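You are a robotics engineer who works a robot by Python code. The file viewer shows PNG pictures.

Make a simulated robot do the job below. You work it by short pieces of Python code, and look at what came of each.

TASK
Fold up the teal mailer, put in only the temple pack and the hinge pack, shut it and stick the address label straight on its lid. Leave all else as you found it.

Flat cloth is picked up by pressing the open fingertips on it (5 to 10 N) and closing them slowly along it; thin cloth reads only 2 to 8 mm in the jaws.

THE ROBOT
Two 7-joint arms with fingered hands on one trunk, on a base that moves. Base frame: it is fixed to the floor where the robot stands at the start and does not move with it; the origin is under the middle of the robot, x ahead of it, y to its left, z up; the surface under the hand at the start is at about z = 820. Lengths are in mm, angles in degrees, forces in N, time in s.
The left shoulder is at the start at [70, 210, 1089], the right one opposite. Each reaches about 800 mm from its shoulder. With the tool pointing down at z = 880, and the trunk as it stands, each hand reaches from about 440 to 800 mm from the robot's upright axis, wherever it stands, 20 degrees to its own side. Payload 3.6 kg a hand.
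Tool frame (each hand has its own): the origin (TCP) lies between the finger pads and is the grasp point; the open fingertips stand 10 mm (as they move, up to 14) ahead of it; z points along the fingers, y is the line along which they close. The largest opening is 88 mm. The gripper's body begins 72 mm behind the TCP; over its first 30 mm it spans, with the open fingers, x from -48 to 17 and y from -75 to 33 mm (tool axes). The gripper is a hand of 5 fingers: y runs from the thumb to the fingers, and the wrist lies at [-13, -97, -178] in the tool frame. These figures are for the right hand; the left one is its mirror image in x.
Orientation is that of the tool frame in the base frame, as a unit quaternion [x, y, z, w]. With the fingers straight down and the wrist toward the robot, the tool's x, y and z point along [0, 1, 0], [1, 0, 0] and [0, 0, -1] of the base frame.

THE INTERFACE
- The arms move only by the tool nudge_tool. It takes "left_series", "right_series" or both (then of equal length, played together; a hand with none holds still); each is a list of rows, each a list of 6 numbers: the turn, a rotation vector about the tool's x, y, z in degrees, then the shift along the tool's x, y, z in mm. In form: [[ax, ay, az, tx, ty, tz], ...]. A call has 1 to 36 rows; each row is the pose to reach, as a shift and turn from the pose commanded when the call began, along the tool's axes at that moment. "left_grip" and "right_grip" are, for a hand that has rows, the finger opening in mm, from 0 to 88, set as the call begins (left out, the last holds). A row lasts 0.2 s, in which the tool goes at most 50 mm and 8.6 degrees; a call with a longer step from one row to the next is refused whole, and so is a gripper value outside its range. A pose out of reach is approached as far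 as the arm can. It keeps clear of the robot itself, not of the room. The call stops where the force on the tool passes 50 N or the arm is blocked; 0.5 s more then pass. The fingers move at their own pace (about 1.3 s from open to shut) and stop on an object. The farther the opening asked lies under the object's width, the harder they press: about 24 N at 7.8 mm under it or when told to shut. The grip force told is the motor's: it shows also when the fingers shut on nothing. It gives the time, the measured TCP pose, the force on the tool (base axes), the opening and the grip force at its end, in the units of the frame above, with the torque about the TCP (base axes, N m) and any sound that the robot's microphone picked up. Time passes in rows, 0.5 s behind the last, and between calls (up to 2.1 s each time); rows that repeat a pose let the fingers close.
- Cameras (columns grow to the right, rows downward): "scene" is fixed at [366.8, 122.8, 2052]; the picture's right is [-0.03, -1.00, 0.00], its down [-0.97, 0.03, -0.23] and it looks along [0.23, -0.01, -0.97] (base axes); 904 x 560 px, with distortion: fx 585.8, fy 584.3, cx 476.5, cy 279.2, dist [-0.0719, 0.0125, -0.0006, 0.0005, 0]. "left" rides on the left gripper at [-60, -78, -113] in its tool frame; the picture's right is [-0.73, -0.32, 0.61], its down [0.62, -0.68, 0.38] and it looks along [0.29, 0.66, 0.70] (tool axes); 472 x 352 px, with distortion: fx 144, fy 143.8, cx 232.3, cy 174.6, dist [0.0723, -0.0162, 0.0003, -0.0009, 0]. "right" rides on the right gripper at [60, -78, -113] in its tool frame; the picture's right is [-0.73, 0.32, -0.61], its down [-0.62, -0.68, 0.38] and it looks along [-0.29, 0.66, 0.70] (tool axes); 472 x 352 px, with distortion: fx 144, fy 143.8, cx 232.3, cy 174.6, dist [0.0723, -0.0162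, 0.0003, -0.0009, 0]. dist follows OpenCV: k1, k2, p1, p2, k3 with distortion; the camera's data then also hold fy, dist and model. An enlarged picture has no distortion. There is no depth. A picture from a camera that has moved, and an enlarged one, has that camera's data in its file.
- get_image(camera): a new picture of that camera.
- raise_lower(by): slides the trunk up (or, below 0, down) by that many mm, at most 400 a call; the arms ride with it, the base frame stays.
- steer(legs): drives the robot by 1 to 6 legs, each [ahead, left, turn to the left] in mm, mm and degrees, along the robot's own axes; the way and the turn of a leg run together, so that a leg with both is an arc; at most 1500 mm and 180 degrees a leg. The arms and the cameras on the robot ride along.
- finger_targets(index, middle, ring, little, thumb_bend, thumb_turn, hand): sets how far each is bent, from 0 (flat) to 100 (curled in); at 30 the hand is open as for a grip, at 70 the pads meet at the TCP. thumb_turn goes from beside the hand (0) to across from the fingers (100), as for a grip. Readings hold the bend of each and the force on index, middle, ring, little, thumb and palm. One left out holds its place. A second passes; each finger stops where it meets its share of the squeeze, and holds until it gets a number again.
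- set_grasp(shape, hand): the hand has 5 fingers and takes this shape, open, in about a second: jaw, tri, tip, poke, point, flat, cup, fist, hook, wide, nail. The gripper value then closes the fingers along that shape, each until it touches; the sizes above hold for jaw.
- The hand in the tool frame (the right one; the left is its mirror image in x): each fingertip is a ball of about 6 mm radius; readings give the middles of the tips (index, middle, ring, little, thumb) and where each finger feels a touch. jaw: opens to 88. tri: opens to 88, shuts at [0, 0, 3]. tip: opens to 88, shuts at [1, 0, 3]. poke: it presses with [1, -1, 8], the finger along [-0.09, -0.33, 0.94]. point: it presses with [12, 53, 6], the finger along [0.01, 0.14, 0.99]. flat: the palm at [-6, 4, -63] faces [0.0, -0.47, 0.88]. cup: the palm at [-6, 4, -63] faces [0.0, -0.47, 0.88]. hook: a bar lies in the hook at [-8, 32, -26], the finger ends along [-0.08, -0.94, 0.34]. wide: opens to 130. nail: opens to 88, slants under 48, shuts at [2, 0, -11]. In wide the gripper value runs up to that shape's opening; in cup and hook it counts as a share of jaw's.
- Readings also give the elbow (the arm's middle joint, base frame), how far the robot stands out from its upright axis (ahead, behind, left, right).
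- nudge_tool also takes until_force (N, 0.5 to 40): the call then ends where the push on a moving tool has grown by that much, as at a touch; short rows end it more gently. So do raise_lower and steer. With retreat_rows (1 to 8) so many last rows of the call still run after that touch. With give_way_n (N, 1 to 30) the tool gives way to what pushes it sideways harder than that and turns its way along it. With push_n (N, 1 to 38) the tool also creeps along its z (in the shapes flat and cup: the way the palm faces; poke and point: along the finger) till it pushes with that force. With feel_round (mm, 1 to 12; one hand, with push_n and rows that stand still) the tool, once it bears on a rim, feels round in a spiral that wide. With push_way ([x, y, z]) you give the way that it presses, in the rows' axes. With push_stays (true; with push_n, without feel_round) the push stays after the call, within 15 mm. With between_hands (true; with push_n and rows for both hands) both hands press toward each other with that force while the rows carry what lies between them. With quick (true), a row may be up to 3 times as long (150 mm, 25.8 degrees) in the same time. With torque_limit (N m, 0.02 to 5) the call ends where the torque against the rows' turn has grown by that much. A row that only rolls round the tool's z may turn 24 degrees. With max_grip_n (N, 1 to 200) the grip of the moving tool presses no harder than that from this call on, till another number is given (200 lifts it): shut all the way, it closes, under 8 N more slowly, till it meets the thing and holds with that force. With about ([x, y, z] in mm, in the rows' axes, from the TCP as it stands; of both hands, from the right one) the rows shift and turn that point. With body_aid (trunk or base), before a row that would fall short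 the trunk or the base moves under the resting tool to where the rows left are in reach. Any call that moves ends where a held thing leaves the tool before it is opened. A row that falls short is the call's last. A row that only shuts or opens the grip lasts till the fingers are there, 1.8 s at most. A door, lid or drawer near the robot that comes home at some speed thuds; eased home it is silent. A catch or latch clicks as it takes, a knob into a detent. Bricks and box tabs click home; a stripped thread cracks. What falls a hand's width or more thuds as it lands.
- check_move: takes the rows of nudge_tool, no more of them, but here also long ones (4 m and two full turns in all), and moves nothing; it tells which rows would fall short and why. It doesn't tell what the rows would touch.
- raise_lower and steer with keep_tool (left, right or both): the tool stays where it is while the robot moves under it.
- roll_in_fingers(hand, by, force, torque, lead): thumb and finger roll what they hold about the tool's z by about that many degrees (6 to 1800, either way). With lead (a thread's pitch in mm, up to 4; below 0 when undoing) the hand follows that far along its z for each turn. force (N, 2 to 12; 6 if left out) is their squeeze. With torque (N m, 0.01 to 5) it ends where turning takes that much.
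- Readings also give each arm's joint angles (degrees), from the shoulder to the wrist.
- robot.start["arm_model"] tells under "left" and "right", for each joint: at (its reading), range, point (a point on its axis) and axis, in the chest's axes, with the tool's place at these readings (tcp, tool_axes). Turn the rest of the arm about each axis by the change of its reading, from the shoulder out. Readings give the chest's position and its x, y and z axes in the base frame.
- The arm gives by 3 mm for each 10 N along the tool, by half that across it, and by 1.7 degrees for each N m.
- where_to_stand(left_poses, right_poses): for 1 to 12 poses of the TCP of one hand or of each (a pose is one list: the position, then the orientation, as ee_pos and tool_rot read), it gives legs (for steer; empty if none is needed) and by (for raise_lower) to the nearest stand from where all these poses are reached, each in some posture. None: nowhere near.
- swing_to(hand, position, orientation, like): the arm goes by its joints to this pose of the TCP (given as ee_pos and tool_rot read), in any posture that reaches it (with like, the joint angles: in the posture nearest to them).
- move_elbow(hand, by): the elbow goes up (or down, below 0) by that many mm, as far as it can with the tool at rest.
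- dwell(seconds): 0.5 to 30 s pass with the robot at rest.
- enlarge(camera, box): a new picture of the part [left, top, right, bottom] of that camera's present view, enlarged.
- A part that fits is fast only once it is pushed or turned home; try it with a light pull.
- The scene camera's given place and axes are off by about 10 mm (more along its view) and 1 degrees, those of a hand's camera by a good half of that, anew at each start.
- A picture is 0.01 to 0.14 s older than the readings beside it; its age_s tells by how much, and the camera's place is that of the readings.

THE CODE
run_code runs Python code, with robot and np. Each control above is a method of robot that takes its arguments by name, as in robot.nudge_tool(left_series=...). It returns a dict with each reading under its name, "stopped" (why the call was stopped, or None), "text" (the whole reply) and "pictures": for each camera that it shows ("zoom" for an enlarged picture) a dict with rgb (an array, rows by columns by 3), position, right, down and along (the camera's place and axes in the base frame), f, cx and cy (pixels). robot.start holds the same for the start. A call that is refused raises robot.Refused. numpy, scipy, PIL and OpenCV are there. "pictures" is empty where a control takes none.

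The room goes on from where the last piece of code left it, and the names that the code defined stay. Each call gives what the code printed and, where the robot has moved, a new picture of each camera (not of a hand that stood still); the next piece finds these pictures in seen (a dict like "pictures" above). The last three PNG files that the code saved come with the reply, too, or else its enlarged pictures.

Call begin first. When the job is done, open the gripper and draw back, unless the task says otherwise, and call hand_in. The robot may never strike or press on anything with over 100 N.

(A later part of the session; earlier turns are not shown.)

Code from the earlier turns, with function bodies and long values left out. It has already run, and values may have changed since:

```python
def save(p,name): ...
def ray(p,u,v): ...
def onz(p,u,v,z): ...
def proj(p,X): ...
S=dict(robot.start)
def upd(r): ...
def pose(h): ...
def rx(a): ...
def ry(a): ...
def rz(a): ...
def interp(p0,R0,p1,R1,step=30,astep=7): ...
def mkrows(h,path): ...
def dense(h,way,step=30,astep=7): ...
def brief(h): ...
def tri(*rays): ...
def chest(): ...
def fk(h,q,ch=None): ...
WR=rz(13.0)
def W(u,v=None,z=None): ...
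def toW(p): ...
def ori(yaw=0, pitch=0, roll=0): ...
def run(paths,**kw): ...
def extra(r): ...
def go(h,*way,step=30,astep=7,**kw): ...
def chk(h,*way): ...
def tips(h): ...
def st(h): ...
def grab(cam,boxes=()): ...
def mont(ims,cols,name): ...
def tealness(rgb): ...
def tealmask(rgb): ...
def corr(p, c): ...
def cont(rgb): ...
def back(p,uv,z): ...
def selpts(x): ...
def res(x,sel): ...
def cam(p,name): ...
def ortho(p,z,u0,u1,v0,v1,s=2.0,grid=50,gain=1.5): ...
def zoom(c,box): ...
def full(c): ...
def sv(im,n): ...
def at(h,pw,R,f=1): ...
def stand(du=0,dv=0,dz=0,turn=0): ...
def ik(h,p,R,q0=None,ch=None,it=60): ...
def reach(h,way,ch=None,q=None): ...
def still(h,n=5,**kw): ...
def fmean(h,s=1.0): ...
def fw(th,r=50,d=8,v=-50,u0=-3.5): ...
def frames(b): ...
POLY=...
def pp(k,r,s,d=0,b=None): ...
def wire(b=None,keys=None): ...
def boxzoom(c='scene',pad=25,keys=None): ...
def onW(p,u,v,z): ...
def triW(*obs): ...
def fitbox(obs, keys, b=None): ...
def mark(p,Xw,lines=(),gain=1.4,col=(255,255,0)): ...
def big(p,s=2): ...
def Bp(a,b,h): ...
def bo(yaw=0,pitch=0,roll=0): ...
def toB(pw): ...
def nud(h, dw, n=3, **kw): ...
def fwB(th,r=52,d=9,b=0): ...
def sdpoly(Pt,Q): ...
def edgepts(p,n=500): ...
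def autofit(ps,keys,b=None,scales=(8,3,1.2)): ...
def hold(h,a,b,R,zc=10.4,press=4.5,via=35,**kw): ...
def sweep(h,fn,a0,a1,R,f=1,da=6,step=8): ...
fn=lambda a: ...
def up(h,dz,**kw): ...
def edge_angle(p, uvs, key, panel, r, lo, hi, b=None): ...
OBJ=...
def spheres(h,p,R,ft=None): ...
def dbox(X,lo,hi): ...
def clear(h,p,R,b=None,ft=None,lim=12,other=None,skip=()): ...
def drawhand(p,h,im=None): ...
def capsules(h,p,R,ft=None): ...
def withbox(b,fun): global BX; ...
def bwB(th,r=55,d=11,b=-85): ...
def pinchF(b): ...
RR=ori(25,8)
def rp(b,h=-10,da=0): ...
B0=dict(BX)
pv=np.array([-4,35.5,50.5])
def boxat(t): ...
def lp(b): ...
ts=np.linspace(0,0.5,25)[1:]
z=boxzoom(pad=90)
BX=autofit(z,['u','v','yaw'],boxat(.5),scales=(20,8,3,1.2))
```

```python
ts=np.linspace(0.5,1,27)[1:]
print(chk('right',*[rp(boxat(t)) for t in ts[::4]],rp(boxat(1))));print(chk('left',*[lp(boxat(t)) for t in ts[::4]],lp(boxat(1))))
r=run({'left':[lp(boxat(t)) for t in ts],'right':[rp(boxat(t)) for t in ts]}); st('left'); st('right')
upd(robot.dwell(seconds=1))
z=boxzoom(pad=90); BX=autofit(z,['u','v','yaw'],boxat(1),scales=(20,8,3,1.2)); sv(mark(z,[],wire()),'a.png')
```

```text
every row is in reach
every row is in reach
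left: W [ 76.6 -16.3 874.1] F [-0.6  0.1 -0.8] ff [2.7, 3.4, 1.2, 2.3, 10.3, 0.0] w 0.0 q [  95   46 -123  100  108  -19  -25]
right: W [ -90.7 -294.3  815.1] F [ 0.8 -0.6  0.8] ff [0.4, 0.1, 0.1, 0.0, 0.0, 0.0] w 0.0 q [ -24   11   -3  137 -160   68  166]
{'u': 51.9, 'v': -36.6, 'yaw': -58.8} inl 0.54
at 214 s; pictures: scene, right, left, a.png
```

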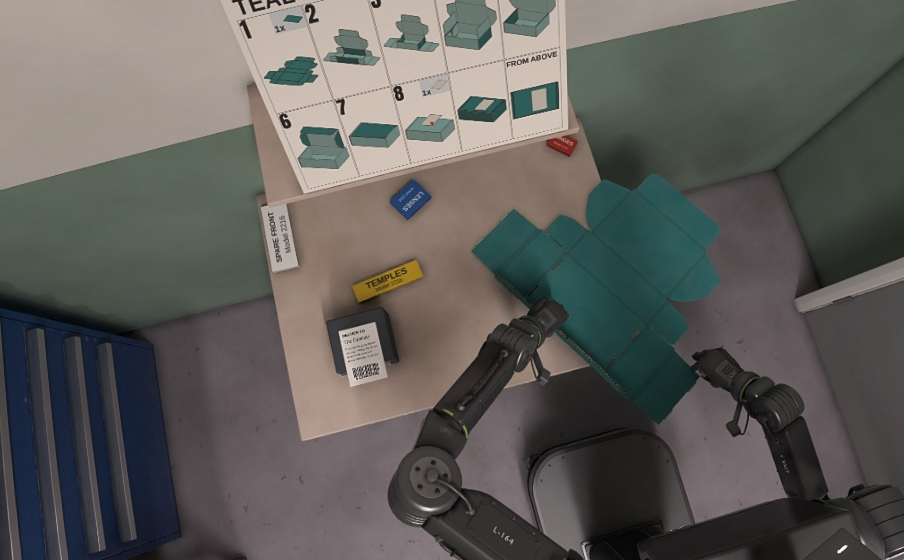

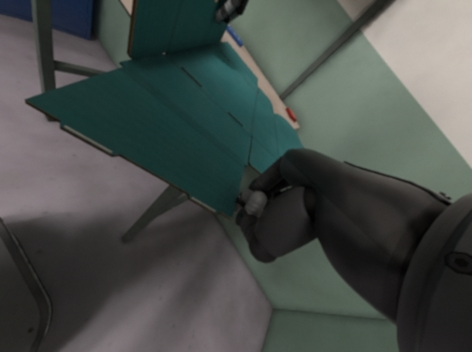

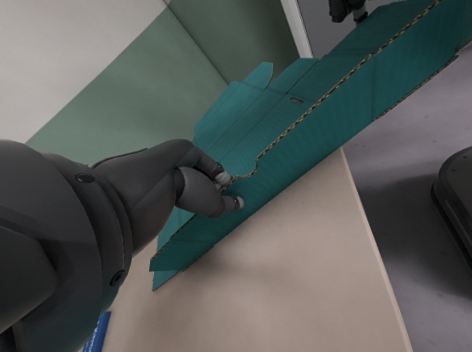

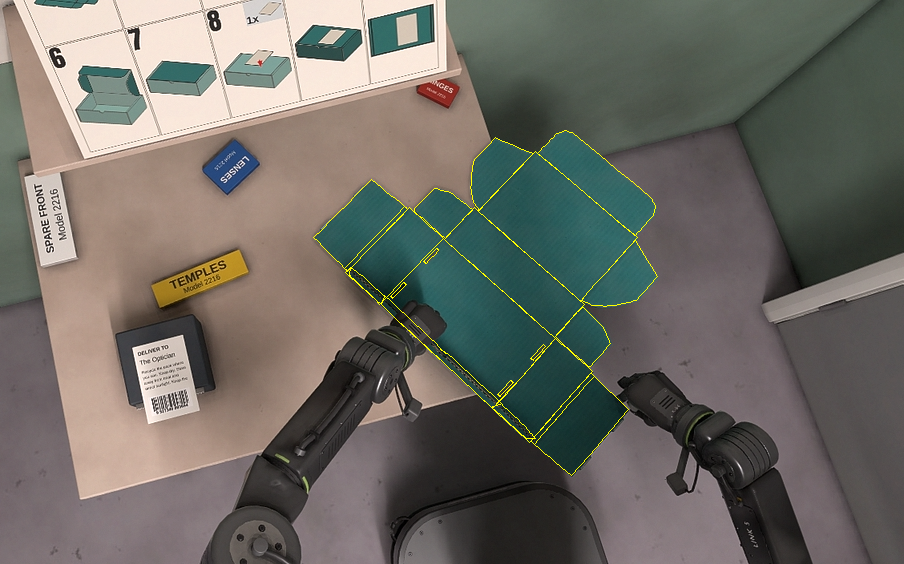

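```python
still('left',6,left_grip=40,max_grip_n=200); up('left',70)
go('left',(W(Bp(76,-58,120)),bo(0,1.2)),left_grip=75)
print(clear('left',W(Bp(76,-58,12)),bo(0,1.2),lim=20))
hold('left',76,-58,bo(0,1.2)); print(S.get('left_touch'))
go('right',at('right',Bp(175,-265,-8),RR,0),at('right',Bp(185,-290,110),RR,0))
go('right',(W(-40,-430,940),ori(50,25)))
r=upd(robot.move_elbow(hand='right',by=250)); st('right'); print(extra(r),toW(S['right_elbow']),S['stands out'])
upd(robot.set_grasp(shape='flat',hand='right')); upd(robot.dwell(seconds=1.5))
z=boxzoom(pad=60); BX=autofit(z,['u','v','yaw','F']); sv(mark(z,[],wire()),'a.png')
```

```text
[(1, 'floor', 'tht'), (3, 'table', 'tht')]
left: W [  41.5 -131.2  831.4] F [ 0.4 -0.7  7.2] ff [0.0, 1.5, 0.0, 0.1, 5.9, 0.0] w 73.5 q [  88   28 -121  101   55  -24   38]
[None, [7.5, 44.4, 10.6], None, None, [-2.3, -49.7, 8.3]]
right off by 66.3 mm 0.3 deg; right hand out of reach, approached as far as the arm can: row 5 (row 5: joint 4, 6 at its end (1 is at the shoulder); short by 16.0 mm and 0.0 degrees) | right joints allow a turn about the tool's z of: [0.0, -270.0]
right: W [ -38.8 -427.8  940.9] F [ 0.2 -0.5 -0.2] ff [0.0, 0.0, 0.0, 0.0, 0.1, 0.1] w 0.0 q [-67  80  45 122 -47  26 112]
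right hand out of reach, approached as far as the arm can: row 1 [-400.1 -653.8 1147.5] [546.0, 267.0, 406.0, 584.0]
{'u': 52.3, 'v': -36.2, 'yaw': -59.0, 'F': 89.8} inl 0.57
at 232 s; pictures: scene, right, left, a.png
```

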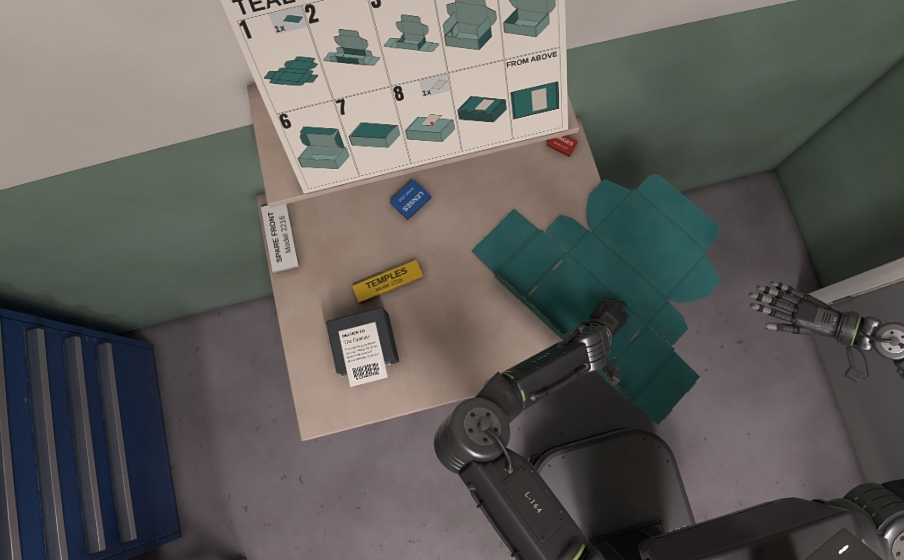

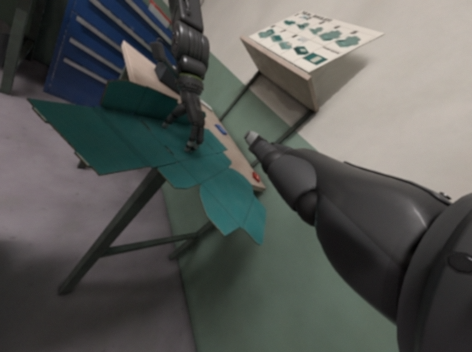

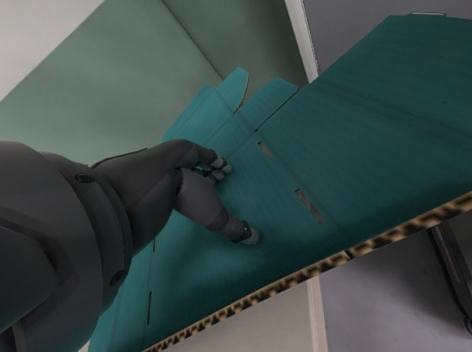

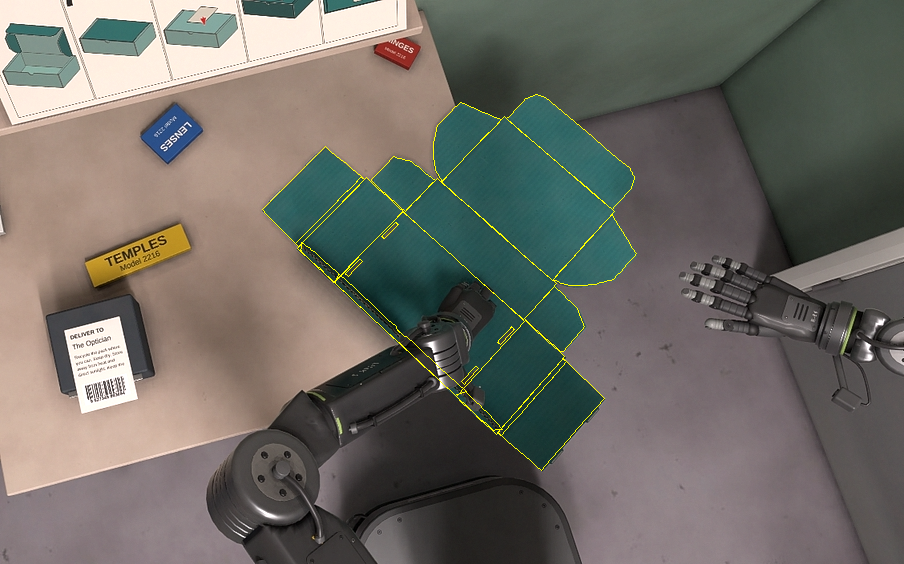

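```python
def pathclear(h,way,bs=None,lim=10,other=True,skip=(),step=10):
    P=dense(h,way,step,4);worst={}
    for i,(p,R) in enumerate(P):
        for d,k,n in clear(h,p,R,bs,lim=lim,other=other,skip=skip):
            if k not in worst or d<worst[k][0]: worst[k]=(d,n,f'{i+1}/{len(P)}')
    return worst
Rb=lambda a:ori(72,float(np.interp(a,[0,45],[45,30])))
fn=lambda a:bwB(a,float(np.interp(a,[0,60,126],[62,58,56])),11,-85)
way=[at('right',Bp(290,-225,60),Rb(0),0),at('right',Bp(290,-225,-40),Rb(0),0),at('right',Bp(215,-90,-32),Rb(0),0),at('right',fn(-10),Rb(0),0)]
print(pathclear('right',way))
print(chk('right',*way,*[at('right',fn(a),Rb(a),0) for a in(20,50,75,95)]))
for a in(0,10,20,50,75,95): print(a,clear('right',*at('right',fn(a),Rb(a),0),dict(BX,B=a),other=True),clear('left',*pose('left'),dict(BX,B=a),skip=('floor','table')))
q=ik('right',*way[0],q0=[60,60,-100,110,-60,20,110]);print(q[:4])
```

```text
{'L': (6, 'f1', '42/42'), 'B': (8, 't1', '42/42'), 'LR': (8, 'f0', '42/42')}
right hand would fall short: row 2, 3 (row 2: joint 6 at its end (1 is at the shoulder); short by 26.0 mm and 0.0 degrees; another posture of the arm reaches the last pose; with body_aid the robot looks for a place from which the rows are in reach)
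0 [(-5, 'L', 'f1'), (-2, 'B', 't1'), (-2, 'LR', 'f0'), (10, 'BR', 't0')] []
10 [(-1, 'L', 'f1'), (0, 'B', 't1'), (0, 'LR', 'f0'), (10, 'BR', 'tht')] []
20 [(1, 'B', 't0'), (2, 'L', 't0'), (2, 'LR', 'f0'), (9, 'BR', 'tht')] []
50 [(1, 'B', 't0'), (6, 'BR', 'tht'), (7, 'L', 't0'), (9, 'LR', 't0')] []
75 [(1, 'B', 't0'), (6, 'BR', 'tht'), (10, 'L', 't0')] []
95 [(1, 'B', 't0'), (6, 'BR', 'tht'), (11, 'L', 't0'), (21, 'hand:f1', 't1')] [(4, 'B', 'f1')]
(array([ 32. ,  61. , -64.9,  63.9,  -8.1,  70.3,  55. ]), np.float64(1.2710574864626038e-13), np.float64(7.701544169356939e-15), array([ 98. ,  84. ,  82.1,  61.9, 155.9,  10.7, 117. ]))
at 232 s; pictures: scene
```

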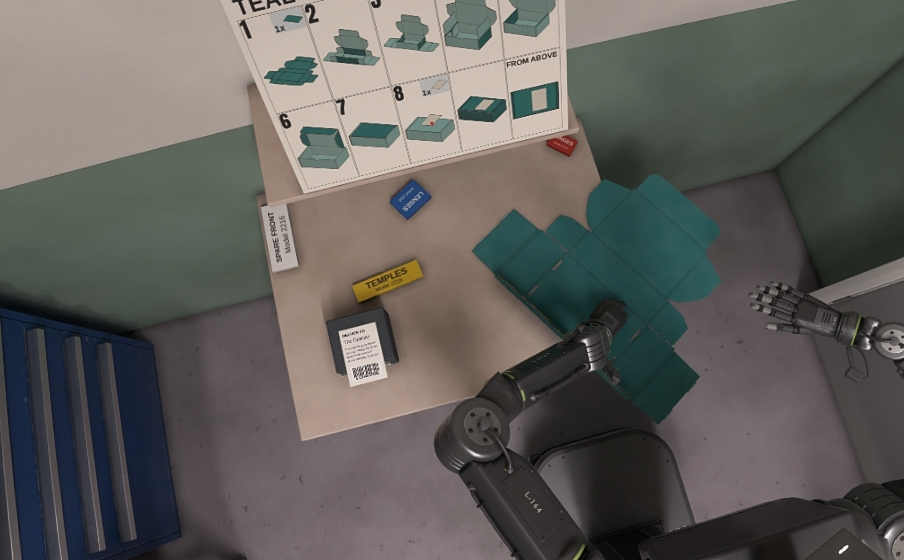

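```python
Ra=ori(58,36)
Rb=lambda a:ori(float(np.interp(a,[0,45],[66,75])),float(np.interp(a,[0,45],[40,30])))
way=[at('right',Bp(265,-225,60),Ra,0),at('right',Bp(265,-225,-40),Ra,0),at('right',Bp(215,-90,-34),ori(62,38),0),at('right',fn(-12),Rb(0),0)]
print(pathclear('right',way))
c=chk('right',*way,*[at('right',fn(a),Rb(a),0) for a in(20,50,75,95)]);print(c)
if c.startswith('every'):
    nud('left',(0,0,-2)); st('left')
    go('right',*way,step=15); st('right'); F0=fmean('right')
    prev=-12
    for th in (15,30,50):
        rr=sweep('right',fn,prev,th,Rb,0,da=5); prev=th
        print(th,fmean('right',0.5)-F0,S['right_finger forces'],'L',np.array(S['left_force'])@WR,toW(S['left_ee_pos']))
        if rr['stopped']: break
    z=boxzoom(pad=40); b1=autofit(z,['u','v','yaw','B','L'],dict(BX,B=50)); sv(mark(z,[],wire(b1)),'a.png')
```

```text
{'L': (5, 'f1', '40/40'), 'LR': (7, 'f0', '40/40'), 'B': (8, 'f0', '40/40')}
every row is in reach
left: W [  42.1 -132.9  830.7] F [ 0.   1.5 13.9] ff [0.1, 4.8, 0.1, 0.0, 8.8, 0.0] w 72.9 q [  89   28 -121  101   56  -24   37]
right: W [  73.9 -309.4  727.6] F [-0.5 -0.1  0. ] ff [0.0, 0.0, 0.1, 0.1, 0.0, 0.0] w 0.0 q [ 23  32 -37  56 -46  56  69]
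15 [ 0.5 -0.2 -1.3] [0.1, 0.9, 0.1, 0.0, 0.0, 0.9] L [-1.8  2.  14. ] [  42.3 -132.4  831.1]
30 [-1.4 -1.3 -4.5] [0.0, 3.9, 0.1, 0.0, 0.0, 0.0] L [-0.5  2.1 14.2] [  42.2 -132.7  831.2]
50 [ 0.3 -2.1 -3.4] [4.3, 0.3, 0.1, 0.0, 0.0, 0.1] L [-0.7  1.7 14.3] [  42.2 -132.9  831.4]
{'u': 51.8, 'v': -35.7, 'yaw': -58.5, 'B': 47.9, 'L': -0.8} inl 0.69
at 246 s; pictures: scene, right, a.png
```

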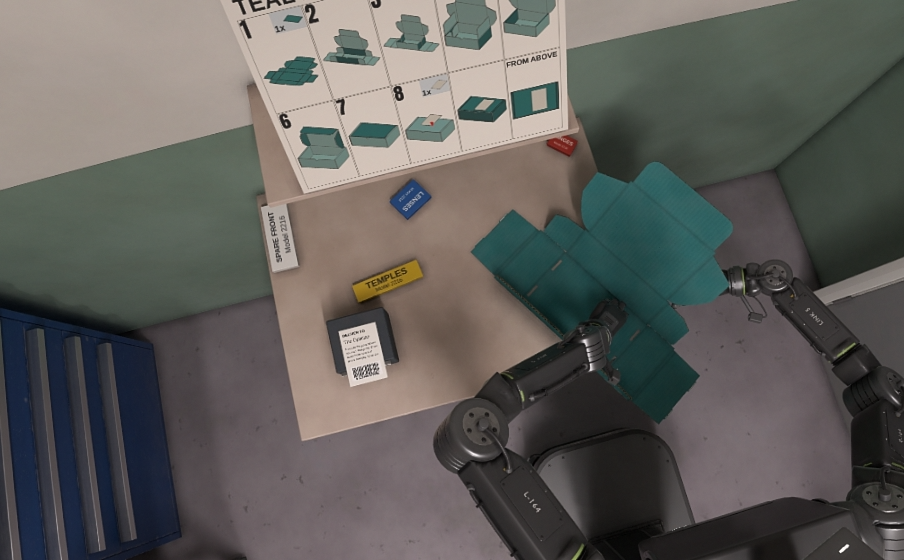

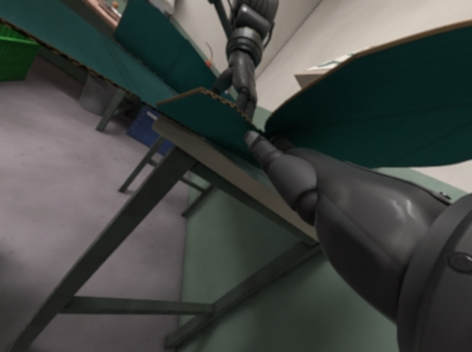

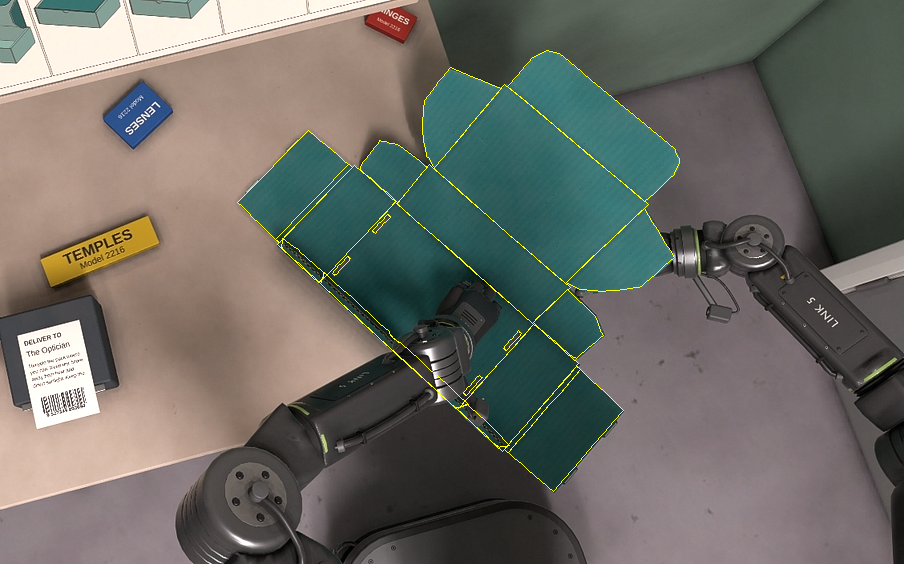

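```python
BX.update(u=51.8,v=-35.7,yaw=-58.5)
prev=50
for th in (70,92):
    rr=sweep('right',fn,prev,th,Rb,0,da=5); prev=th
    print(th,fmean('right',0.5)-F0,S['right_finger forces'],'L',np.array(S['left_force'])@WR,toW(S['left_ee_pos']))
z=boxzoom(pad=40); b1=autofit(z,['u','v','yaw','B'],dict(BX,B=90))
sweep('right',fn,92,42,Rb,0,da=5)
up('left',25); go('left',(W(Bp(50,-40,130)),bo(10,10)),(W(Bp(-110,-20,120)),bo(15,15)))
upd(robot.set_grasp(shape='flat',hand='left')); upd(robot.dwell(seconds=1.5))
z=boxzoom(pad=40); BX=autofit(z,['u','v','yaw','B','F'],dict(b1,B=56)); sv(mark(z,[],wire()),'a.png')
print(S['left_fingertips'])
for y in (0,10,20): print(y,np.round((np.array(S['left_fingertips'])@bo(-y,12).T)@WR@rz(BX['yaw']),1).tolist())
```

```text
70 [ 0.8 -4.3 -1.1] [3.7, 0.0, 0.0, 0.1, 0.0, 0.1] L [ 0.   1.5 13.4] [  41.8 -133.2  831.1]
92 [ 3.4 -2.4  0.6] [3.9, 0.0, 0.0, 0.1, 0.1, 0.0] L [-0.3  0.6 13.4] [  41.6 -133.2  831.1]
{'u': 51.4, 'v': -34.9, 'yaw': -58.5, 'B': 84.6} inl 0.64
{'u': 51.8, 'v': -35.6, 'yaw': -58.5, 'B': 47.3, 'F': 88.1} inl 0.72
[[-8.9, 78.4, -16.5], [8.2, 89.2, -15.9], [27.2, 82.5, -20.2], [45.5, 63.1, -29.9], [-33.6, 47.7, -39.4]]
0 [[73.3, -8.9, 32.4], [83.9, 8.2, 34.1], [76.5, 27.2, 36.9], [55.5, 45.5, 42.4], [38.5, -33.6, 48.5]]
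10 [[70.6, -21.5, 32.4], [84.1, -6.5, 34.1], [80.1, 13.5, 36.9], [62.6, 35.2, 42.4], [32.0, -39.8, 48.5]]
20 [[65.8, -33.4, 32.4], [81.7, -21.0, 34.1], [81.2, -0.6, 36.9], [67.7, 23.8, 42.4], [24.7, -44.7, 48.5]]
at 260 s; pictures: scene, right, left, a.png
```

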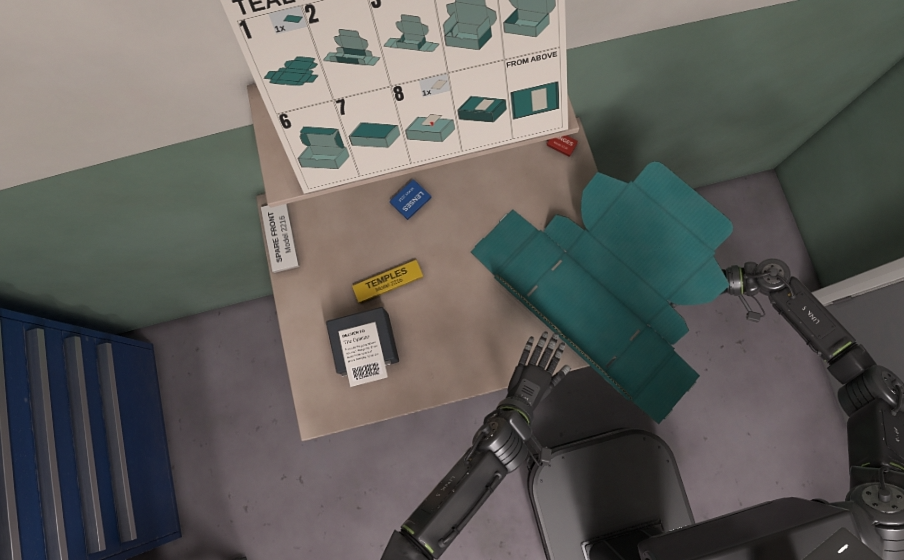

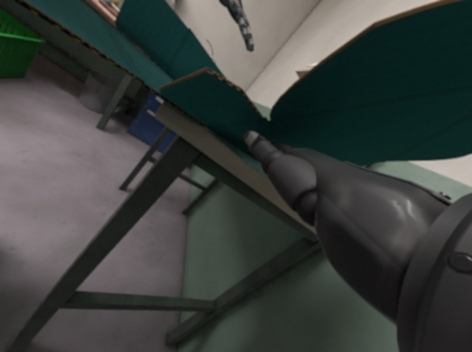

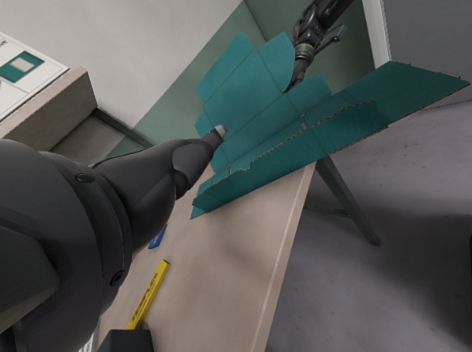

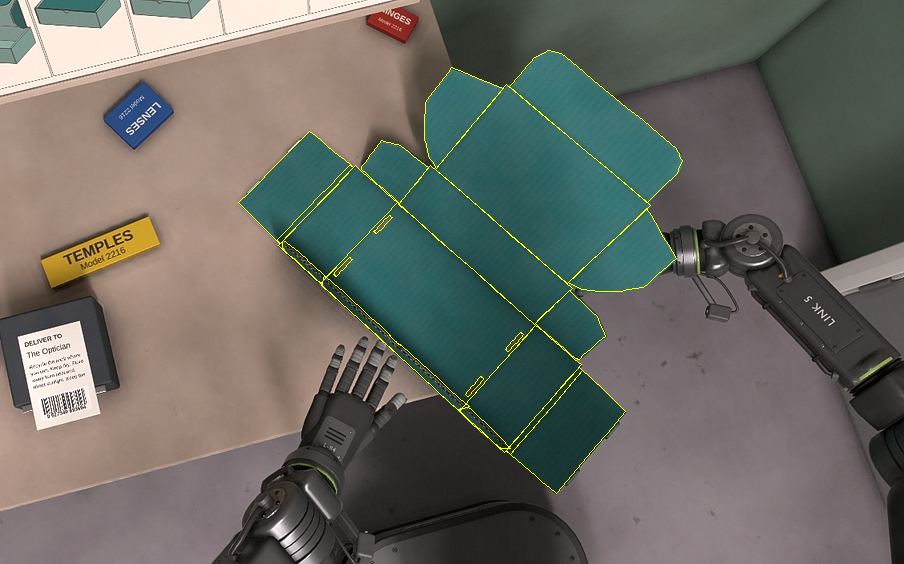

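```python
RS=bo(28,12)
print(np.round((np.array(S['left_fingertips'])@RS.T)@WR@rz(BX['yaw']),1).tolist())
way=[at('left',Bp(-35,-56,40),RS,1),at('left',Bp(-11,-56,13),RS,1)]
print(pathclear('left',way),chk('left',*way),clear('left',*way[-1],dict(BX,B=130),lim=25))
go('left',*way,step=12); st('left')
fn=lambda a:bwB(a,float(np.interp(a,[0,60,90,130],[62,60,60,55])),9,-68)
Rb=lambda a:ori(float(np.interp(a,[45,90],[78,82])),float(np.interp(a,[45,90,130],[30,28,22])))
for a in(45,60,90,110,130): print(a,clear('right',*at('right',fn(a),Rb(a),0),dict(BX,B=a),other=True))
print(chk('right',*[at('right',fn(a),Rb(a),0) for a in(40,60,90,110,135)]))
go('right',at('right',fn(38),Rb(38),0),step=8); F0=fmean('right'); FL0=fmean('left',0.5)
prev=38
for th in (65,90,110):
    rr=sweep('right',fn,prev,th,Rb,0,da=5); prev=th
    print(th,fmean('right',0.5)-F0,S['right_finger forces'],'L',np.array(S['left_force'])@WR-FL0,S['left_finger forces'])
    z=boxzoom(pad=60); b1=autofit(z,['u','v','yaw','B'],dict(BX,B=th-4))
    if rr['stopped'] or abs(b1['yaw']-BX['yaw'])>4: break
sv(mark(z,[],wire(b1)),'a.png'); sv(mark(big(full('left')),[],wire(b1)),'b.png')
```

```text
[[68.9, 26.5, 32.4], [70.3, 46.6, 34.1], [54.8, 59.9, 36.9], [27.6, 66.2, 42.4], [49.7, -11.6, 48.5]]
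{'F': (1, 't1', '18/18'), 'table': (6, 't0', '18/18'), 'floor': (9, 't0', '18/18')} every row is in reach [(1, 'F', 't1'), (6, 'table', 't0'), (9, 'floor', 't0'), (20, 'FR', 'tht')]
left: W [-76.3 -18.  802.2] F [0.1 0.2 0.4] ff [0.1, 0.0, 0.1, 0.1, 0.0, 0.0] w 0.0 q [  62   59 -115  132  -12  -51   87]
45 [(-1, 'B', 't0'), (5, 'L', 't0'), (7, 'BR', 'tht'), (8, 'LR', 'tht')]
60 [(-1, 'B', 't0'), (7, 'L', 't0'), (10, 'BR', 'tht'), (11, 'LR', 'tht')]
90 [(-1, 'B', 't0'), (7, 'L', 't0')]
110 [(-1, 'B', 't0'), (10, 'L', 't0')]
130 [(-1, 'B', 't0')]
every row is in reach
65 [-0.2 -0.9  0. ] [1.2, 0.0, 0.0, 0.0, 0.0, 0.0] L [-1.   0.6 -1. ] [1.5, 0.0, 0.0, 0.1, 0.0, 0.0]
{'u': 53.9, 'v': -38.5, 'yaw': -58.3, 'B': 58.7} inl 0.52
90 [ 2.1 -3.2  1.3] [3.0, 0.0, 0.0, 0.1, 0.0, 0.0] L [-1.5  2.8 -1.6] [3.4, 0.0, 0.0, 0.1, 0.1, 0.1]
{'u': 50.6, 'v': -39.0, 'yaw': -57.4, 'B': 71.7} inl 0.44
110 [-0.1  0.3 -0.7] [0.0, 0.9, 0.1, 0.0, 0.1, 0.0] L [ 0.9 -0.3  0.6] [0.0, 0.1, 0.1, 0.0, 0.0, 0.1]
{'u': 58.7, 'v': 49.5, 'yaw': -72.0, 'B': 44.6} inl 0.38
at 274 s; pictures: scene, right, left, a.png, b.png
```

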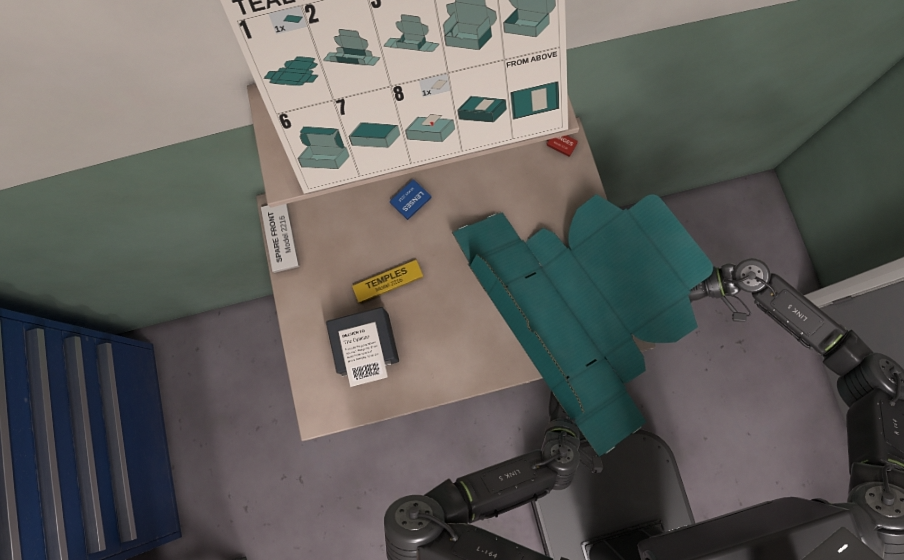

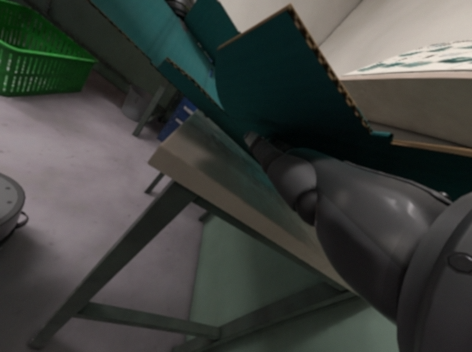

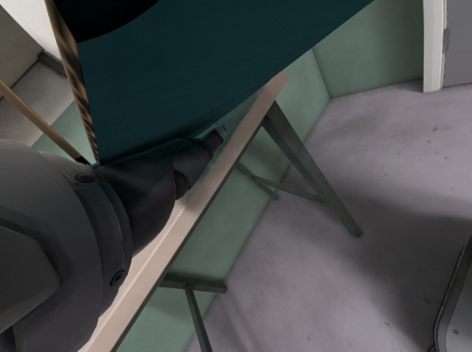

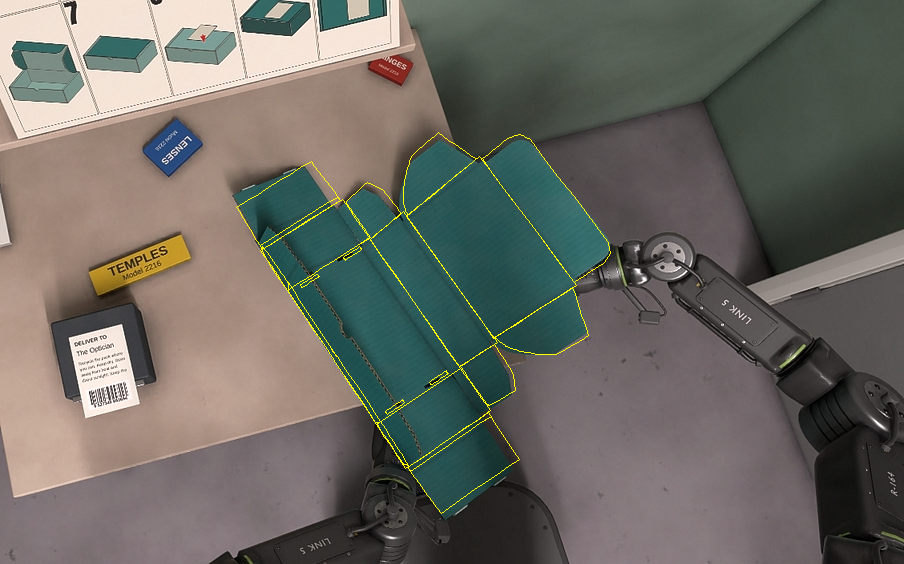

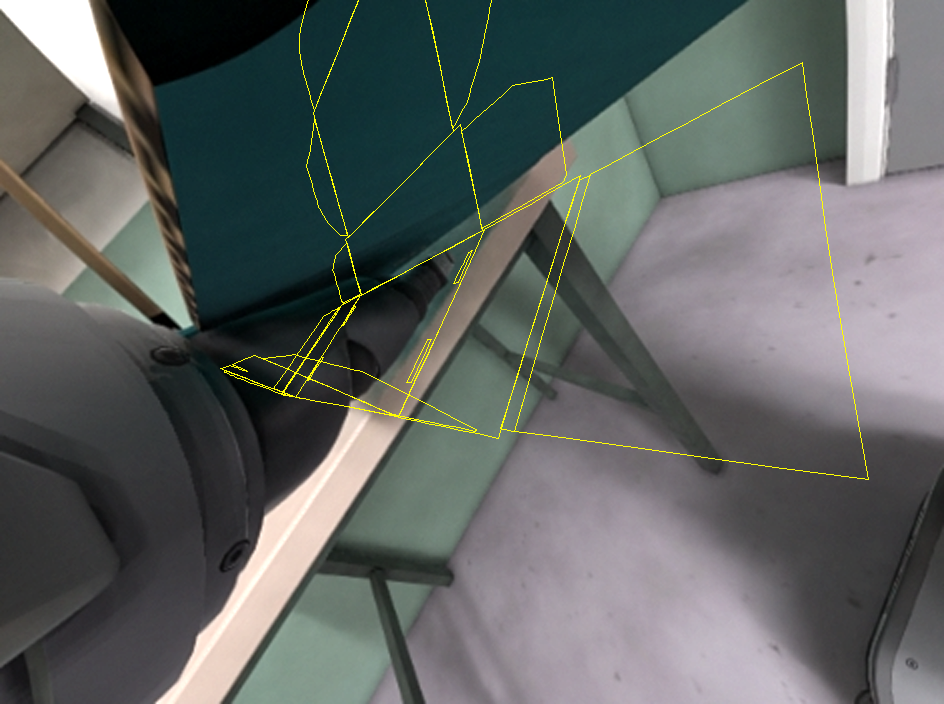

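```python
_frames=frames
def frames(b):
    f=_frames(b)
    if b.get('pit',0) or b.get('rol',0):
        Rb_=rz(b['yaw']);T=Rb_@ry(-b.get('pit',0))@rx(b.get('rol',0))@Rb_.T;o=f['floor'][0]
        f={k:(o+T@(v[0]-o),T@v[1],T@v[2],T@v[3]) for k,v in f.items()}
    return f
b2=autofit(z,['u','v','z','yaw','pit','rol','B','F'],dict(b1,pit=-8,rol=-12,z=865,v=30,B=50),scales=(12,6,3,1.2))
sv(mark(z,np.vstack([tips('left'),tips('right')]),wire(b2)),'a.png')
sv(mark(big(full('right')),[],wire(b2)),'b.png');sv(mark(big(full('left')),[],wire(b2)),'c.png')
st('left');st('right');print(tips('left'),tips('right'),S.get('left_touch'),S.get('right_touch'))
print(clear('left',*pose('left'),b2),clear('right',*pose('right'),b2)); print(pp('floor',130,0,0,b2),pp('IL',71,6,0,b2),pp('IL',71,144,0,b2))
```

```text
{'u': 60.0, 'v': 59.6, 'z': 898.7, 'yaw': -73.9, 'pit': -24.0, 'rol': -3.6, 'B': 47.9, 'F': 88.1} inl 0.68
left: W [-77.3 -20.7 802. ] F [ 0.6 -0.   0.6] ff [0.0, 0.1, 0.1, 0.0, 0.0, 0.1] w 0.0 q [  62   58 -115  133  -12  -51   87]
right: W [  66.1 -254.4  825.1] F [ 0.2  0.1 -0.7] ff [0.0, 0.9, 0.1, 0.0, 0.1, 0.0] w 80.7 q [ 39  41 -53  80 -64  54 101]
[[-18.3 -67.5 837.3]
 [ -1.8 -54.3 833.7]
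 [  2.3 -35.9 839.1]
 [ -6.6  -9.5 844.5]
 [-61.2 -69.1 850.5]] [[  60.5 -190.4  876.1]
 [  85.2 -181.9  877.1]
 [ 102.1 -191.8  877.7]
 [ 117.2 -216.   879.2]
 [  36.  -224.2  880.9]] [[-15.6, 89.2, -22.7], None, None, None, None] [None, [-5.0, 91.4, -21.2], None, None, None]
[(-7, 'SR', 'palm'), (-6, 'TR', 'palm'), (-5, 'IR', 'cam'), (0, 'FR', 'palm'), (2, 'floor', 'f1'), (6, 'table', 't1')] [(-5, 'L', 'f1'), (6, 'LR', 'tht'), (9, 'T', 'cuff')]
[ 92.8 -54.5 845.8] [319.6 135.9 880.9] [354.5  14.7 824.7]
at 274 s; pictures: a.png, b.png, c.png
```

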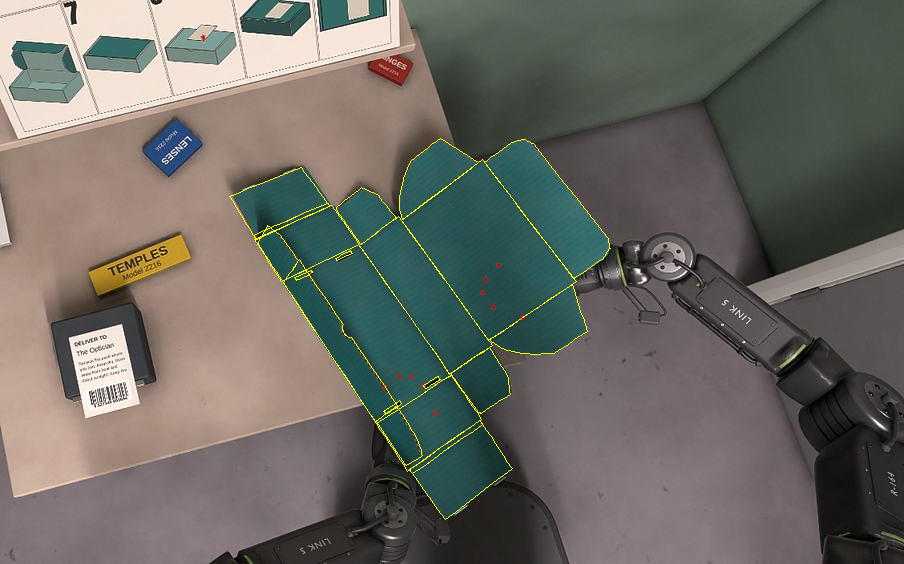

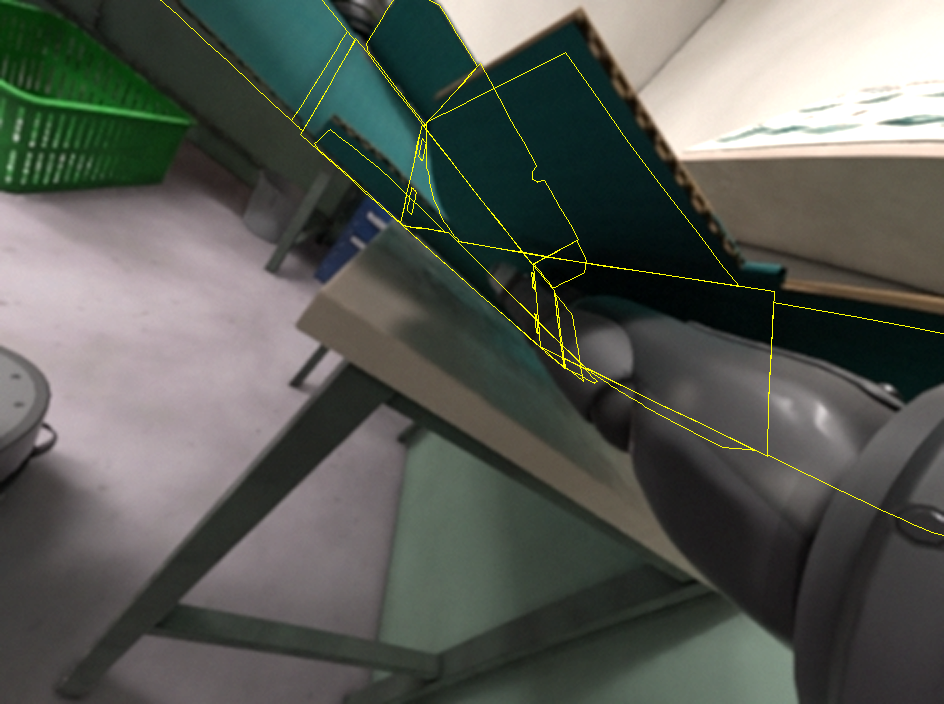

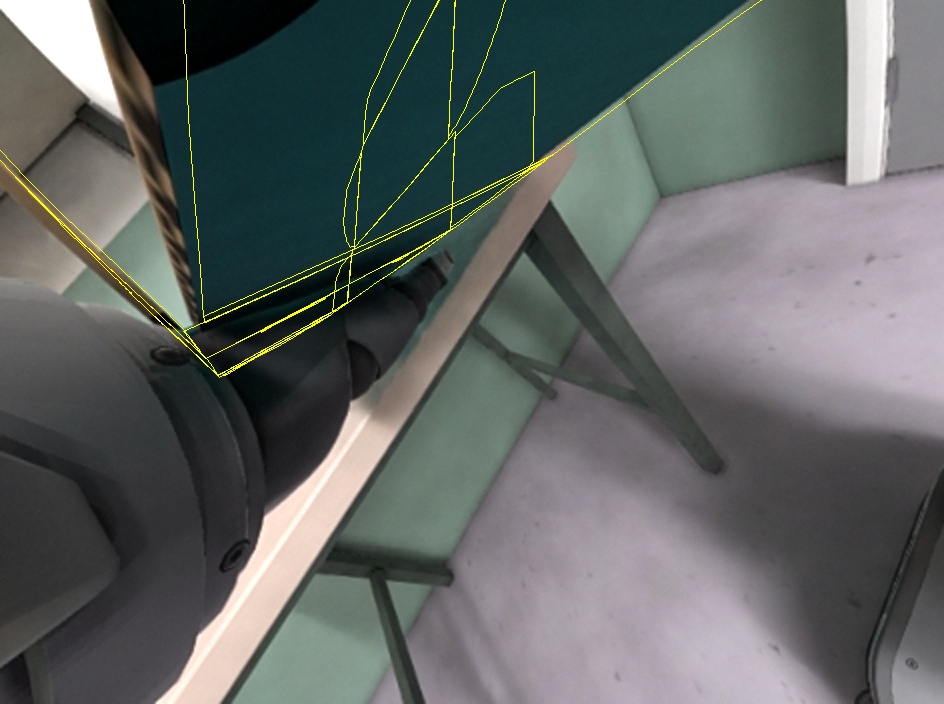

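```python
p,R=pose('left'); p1=p+WR@[-36,8,0]; p2=p1+[0,0,-45]; p3=p1+WR@[-5,5,-110]
print(chk('left',(p1,R),(p2,R),(p3,R)))
go('left',(p1,R),(p2,R),step=4); st('left')
z=boxzoom(pad=80); b3=autofit(z,['u','v','z','yaw','pit','rol','B'],dict(b2,pit=-10,z=855,u=45),scales=(12,6,3,1.2)); sv(mark(z,tips('left'),wire(b3)),'a.png')
```

```text
every row is in reach
left: W [-113.7  -11.6  756.7] F [-0.4  0.3 -0.5] ff [0.0, 0.0, 0.0, 0.1, 0.0, 0.0] w 0.0 q [  52   58 -117  129  -26  -52   93]
{'u': 51.6, 'v': 64.0, 'z': 854.8, 'yaw': -71.4, 'pit': -11.4, 'rol': -0.0, 'B': 47.7} inl 0.69
at 279 s; pictures: scene, left, a.png
```

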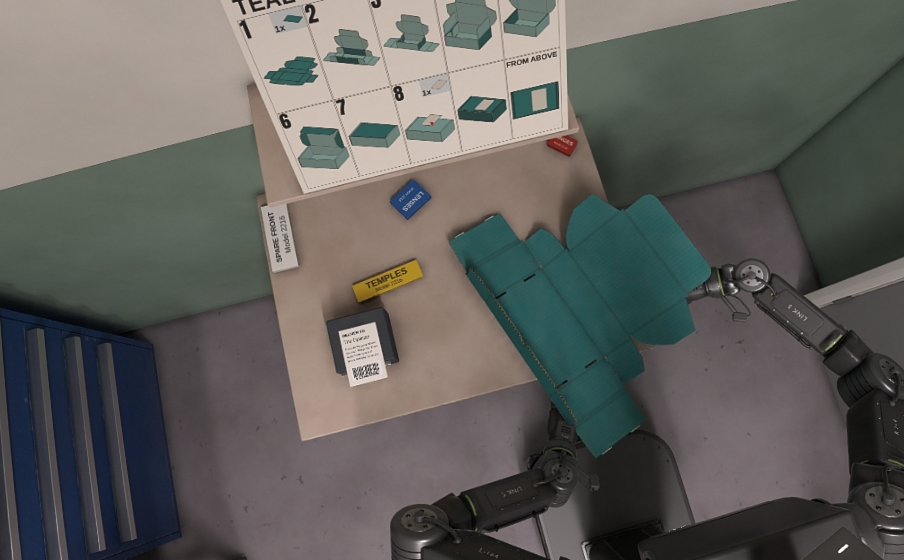

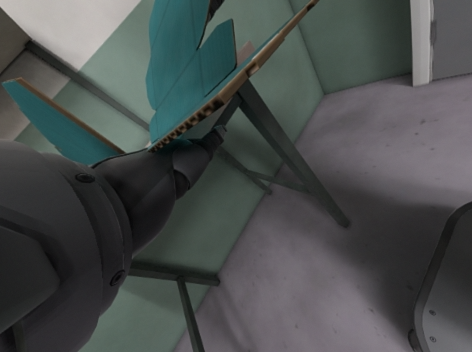

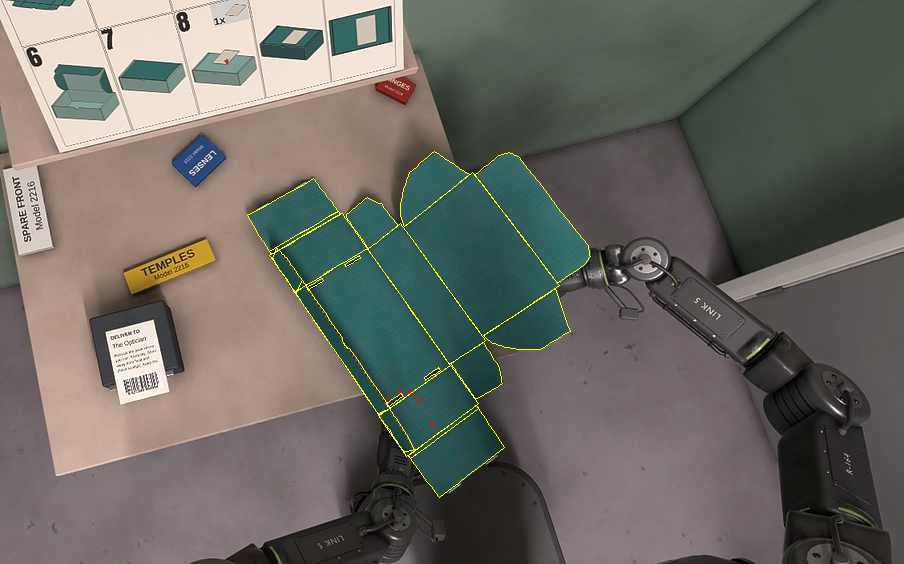

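```python
p4=p2+WR@[0,22,-45]; p5=p2+WR@[-5,130,-50]
bb=dict(b3,pit=0,rol=0,z=821.5)
print(pathclear('left',[(p4,R),(p5,R)],bb),chk('left',(p4,R),(p5,R),(p5+[0,0,200],R)))
go('left',(p4,R),step=4); upd(robot.dwell(seconds=0.5))
z=boxzoom(pad=80); b3=autofit(z,['u','v','z','yaw','pit','rol','B'],bb,scales=(12,6,3,1.2)); sv(mark(z,tips('left'),wire(b3)),'a.png'); st('left'); st('right')
```

```text
{'SR': (-17, 'palm', '1/16'), 'TR': (-17, 'palm', '1/16'), 'IR': (-16, 'thb', '1/16'), 'FR': (-14, 'palm', '1/16'), 'floor': (4, 'f3', '1/16'), 'F': (9, 'f3', '1/16')} left hand would fall short: row 3 (row 3: joint 4 at its end (1 is at the shoulder); short by 21.0 mm and 0.0 degrees; the last pose is in reach with the trunk moved by 50.0 mm; with body_aid the robot looks for a place from which the rows are in reach)
{'u': 52.4, 'v': 62.5, 'z': 858.5, 'yaw': -71.4, 'pit': -14.3, 'rol': -0.1, 'B': 59.7} inl 0.61
left: W [-112.6    9.3  711.2] F [0.7 0.  0.7] ff [0.1, 0.0, 0.1, 0.0, 0.1, 0.0] w 0.0 q [  46   58 -115  119  -34  -46  100]
right: W [  66.1 -254.3  825.3] F [ 0.4  0.1 -0.3] ff [0.0, 0.1, 0.0, 0.1, 0.0, 0.0] w 0.0 q [ 39  41 -53  80 -64  54 101]
at 283 s; pictures: scene, left, a.png
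```

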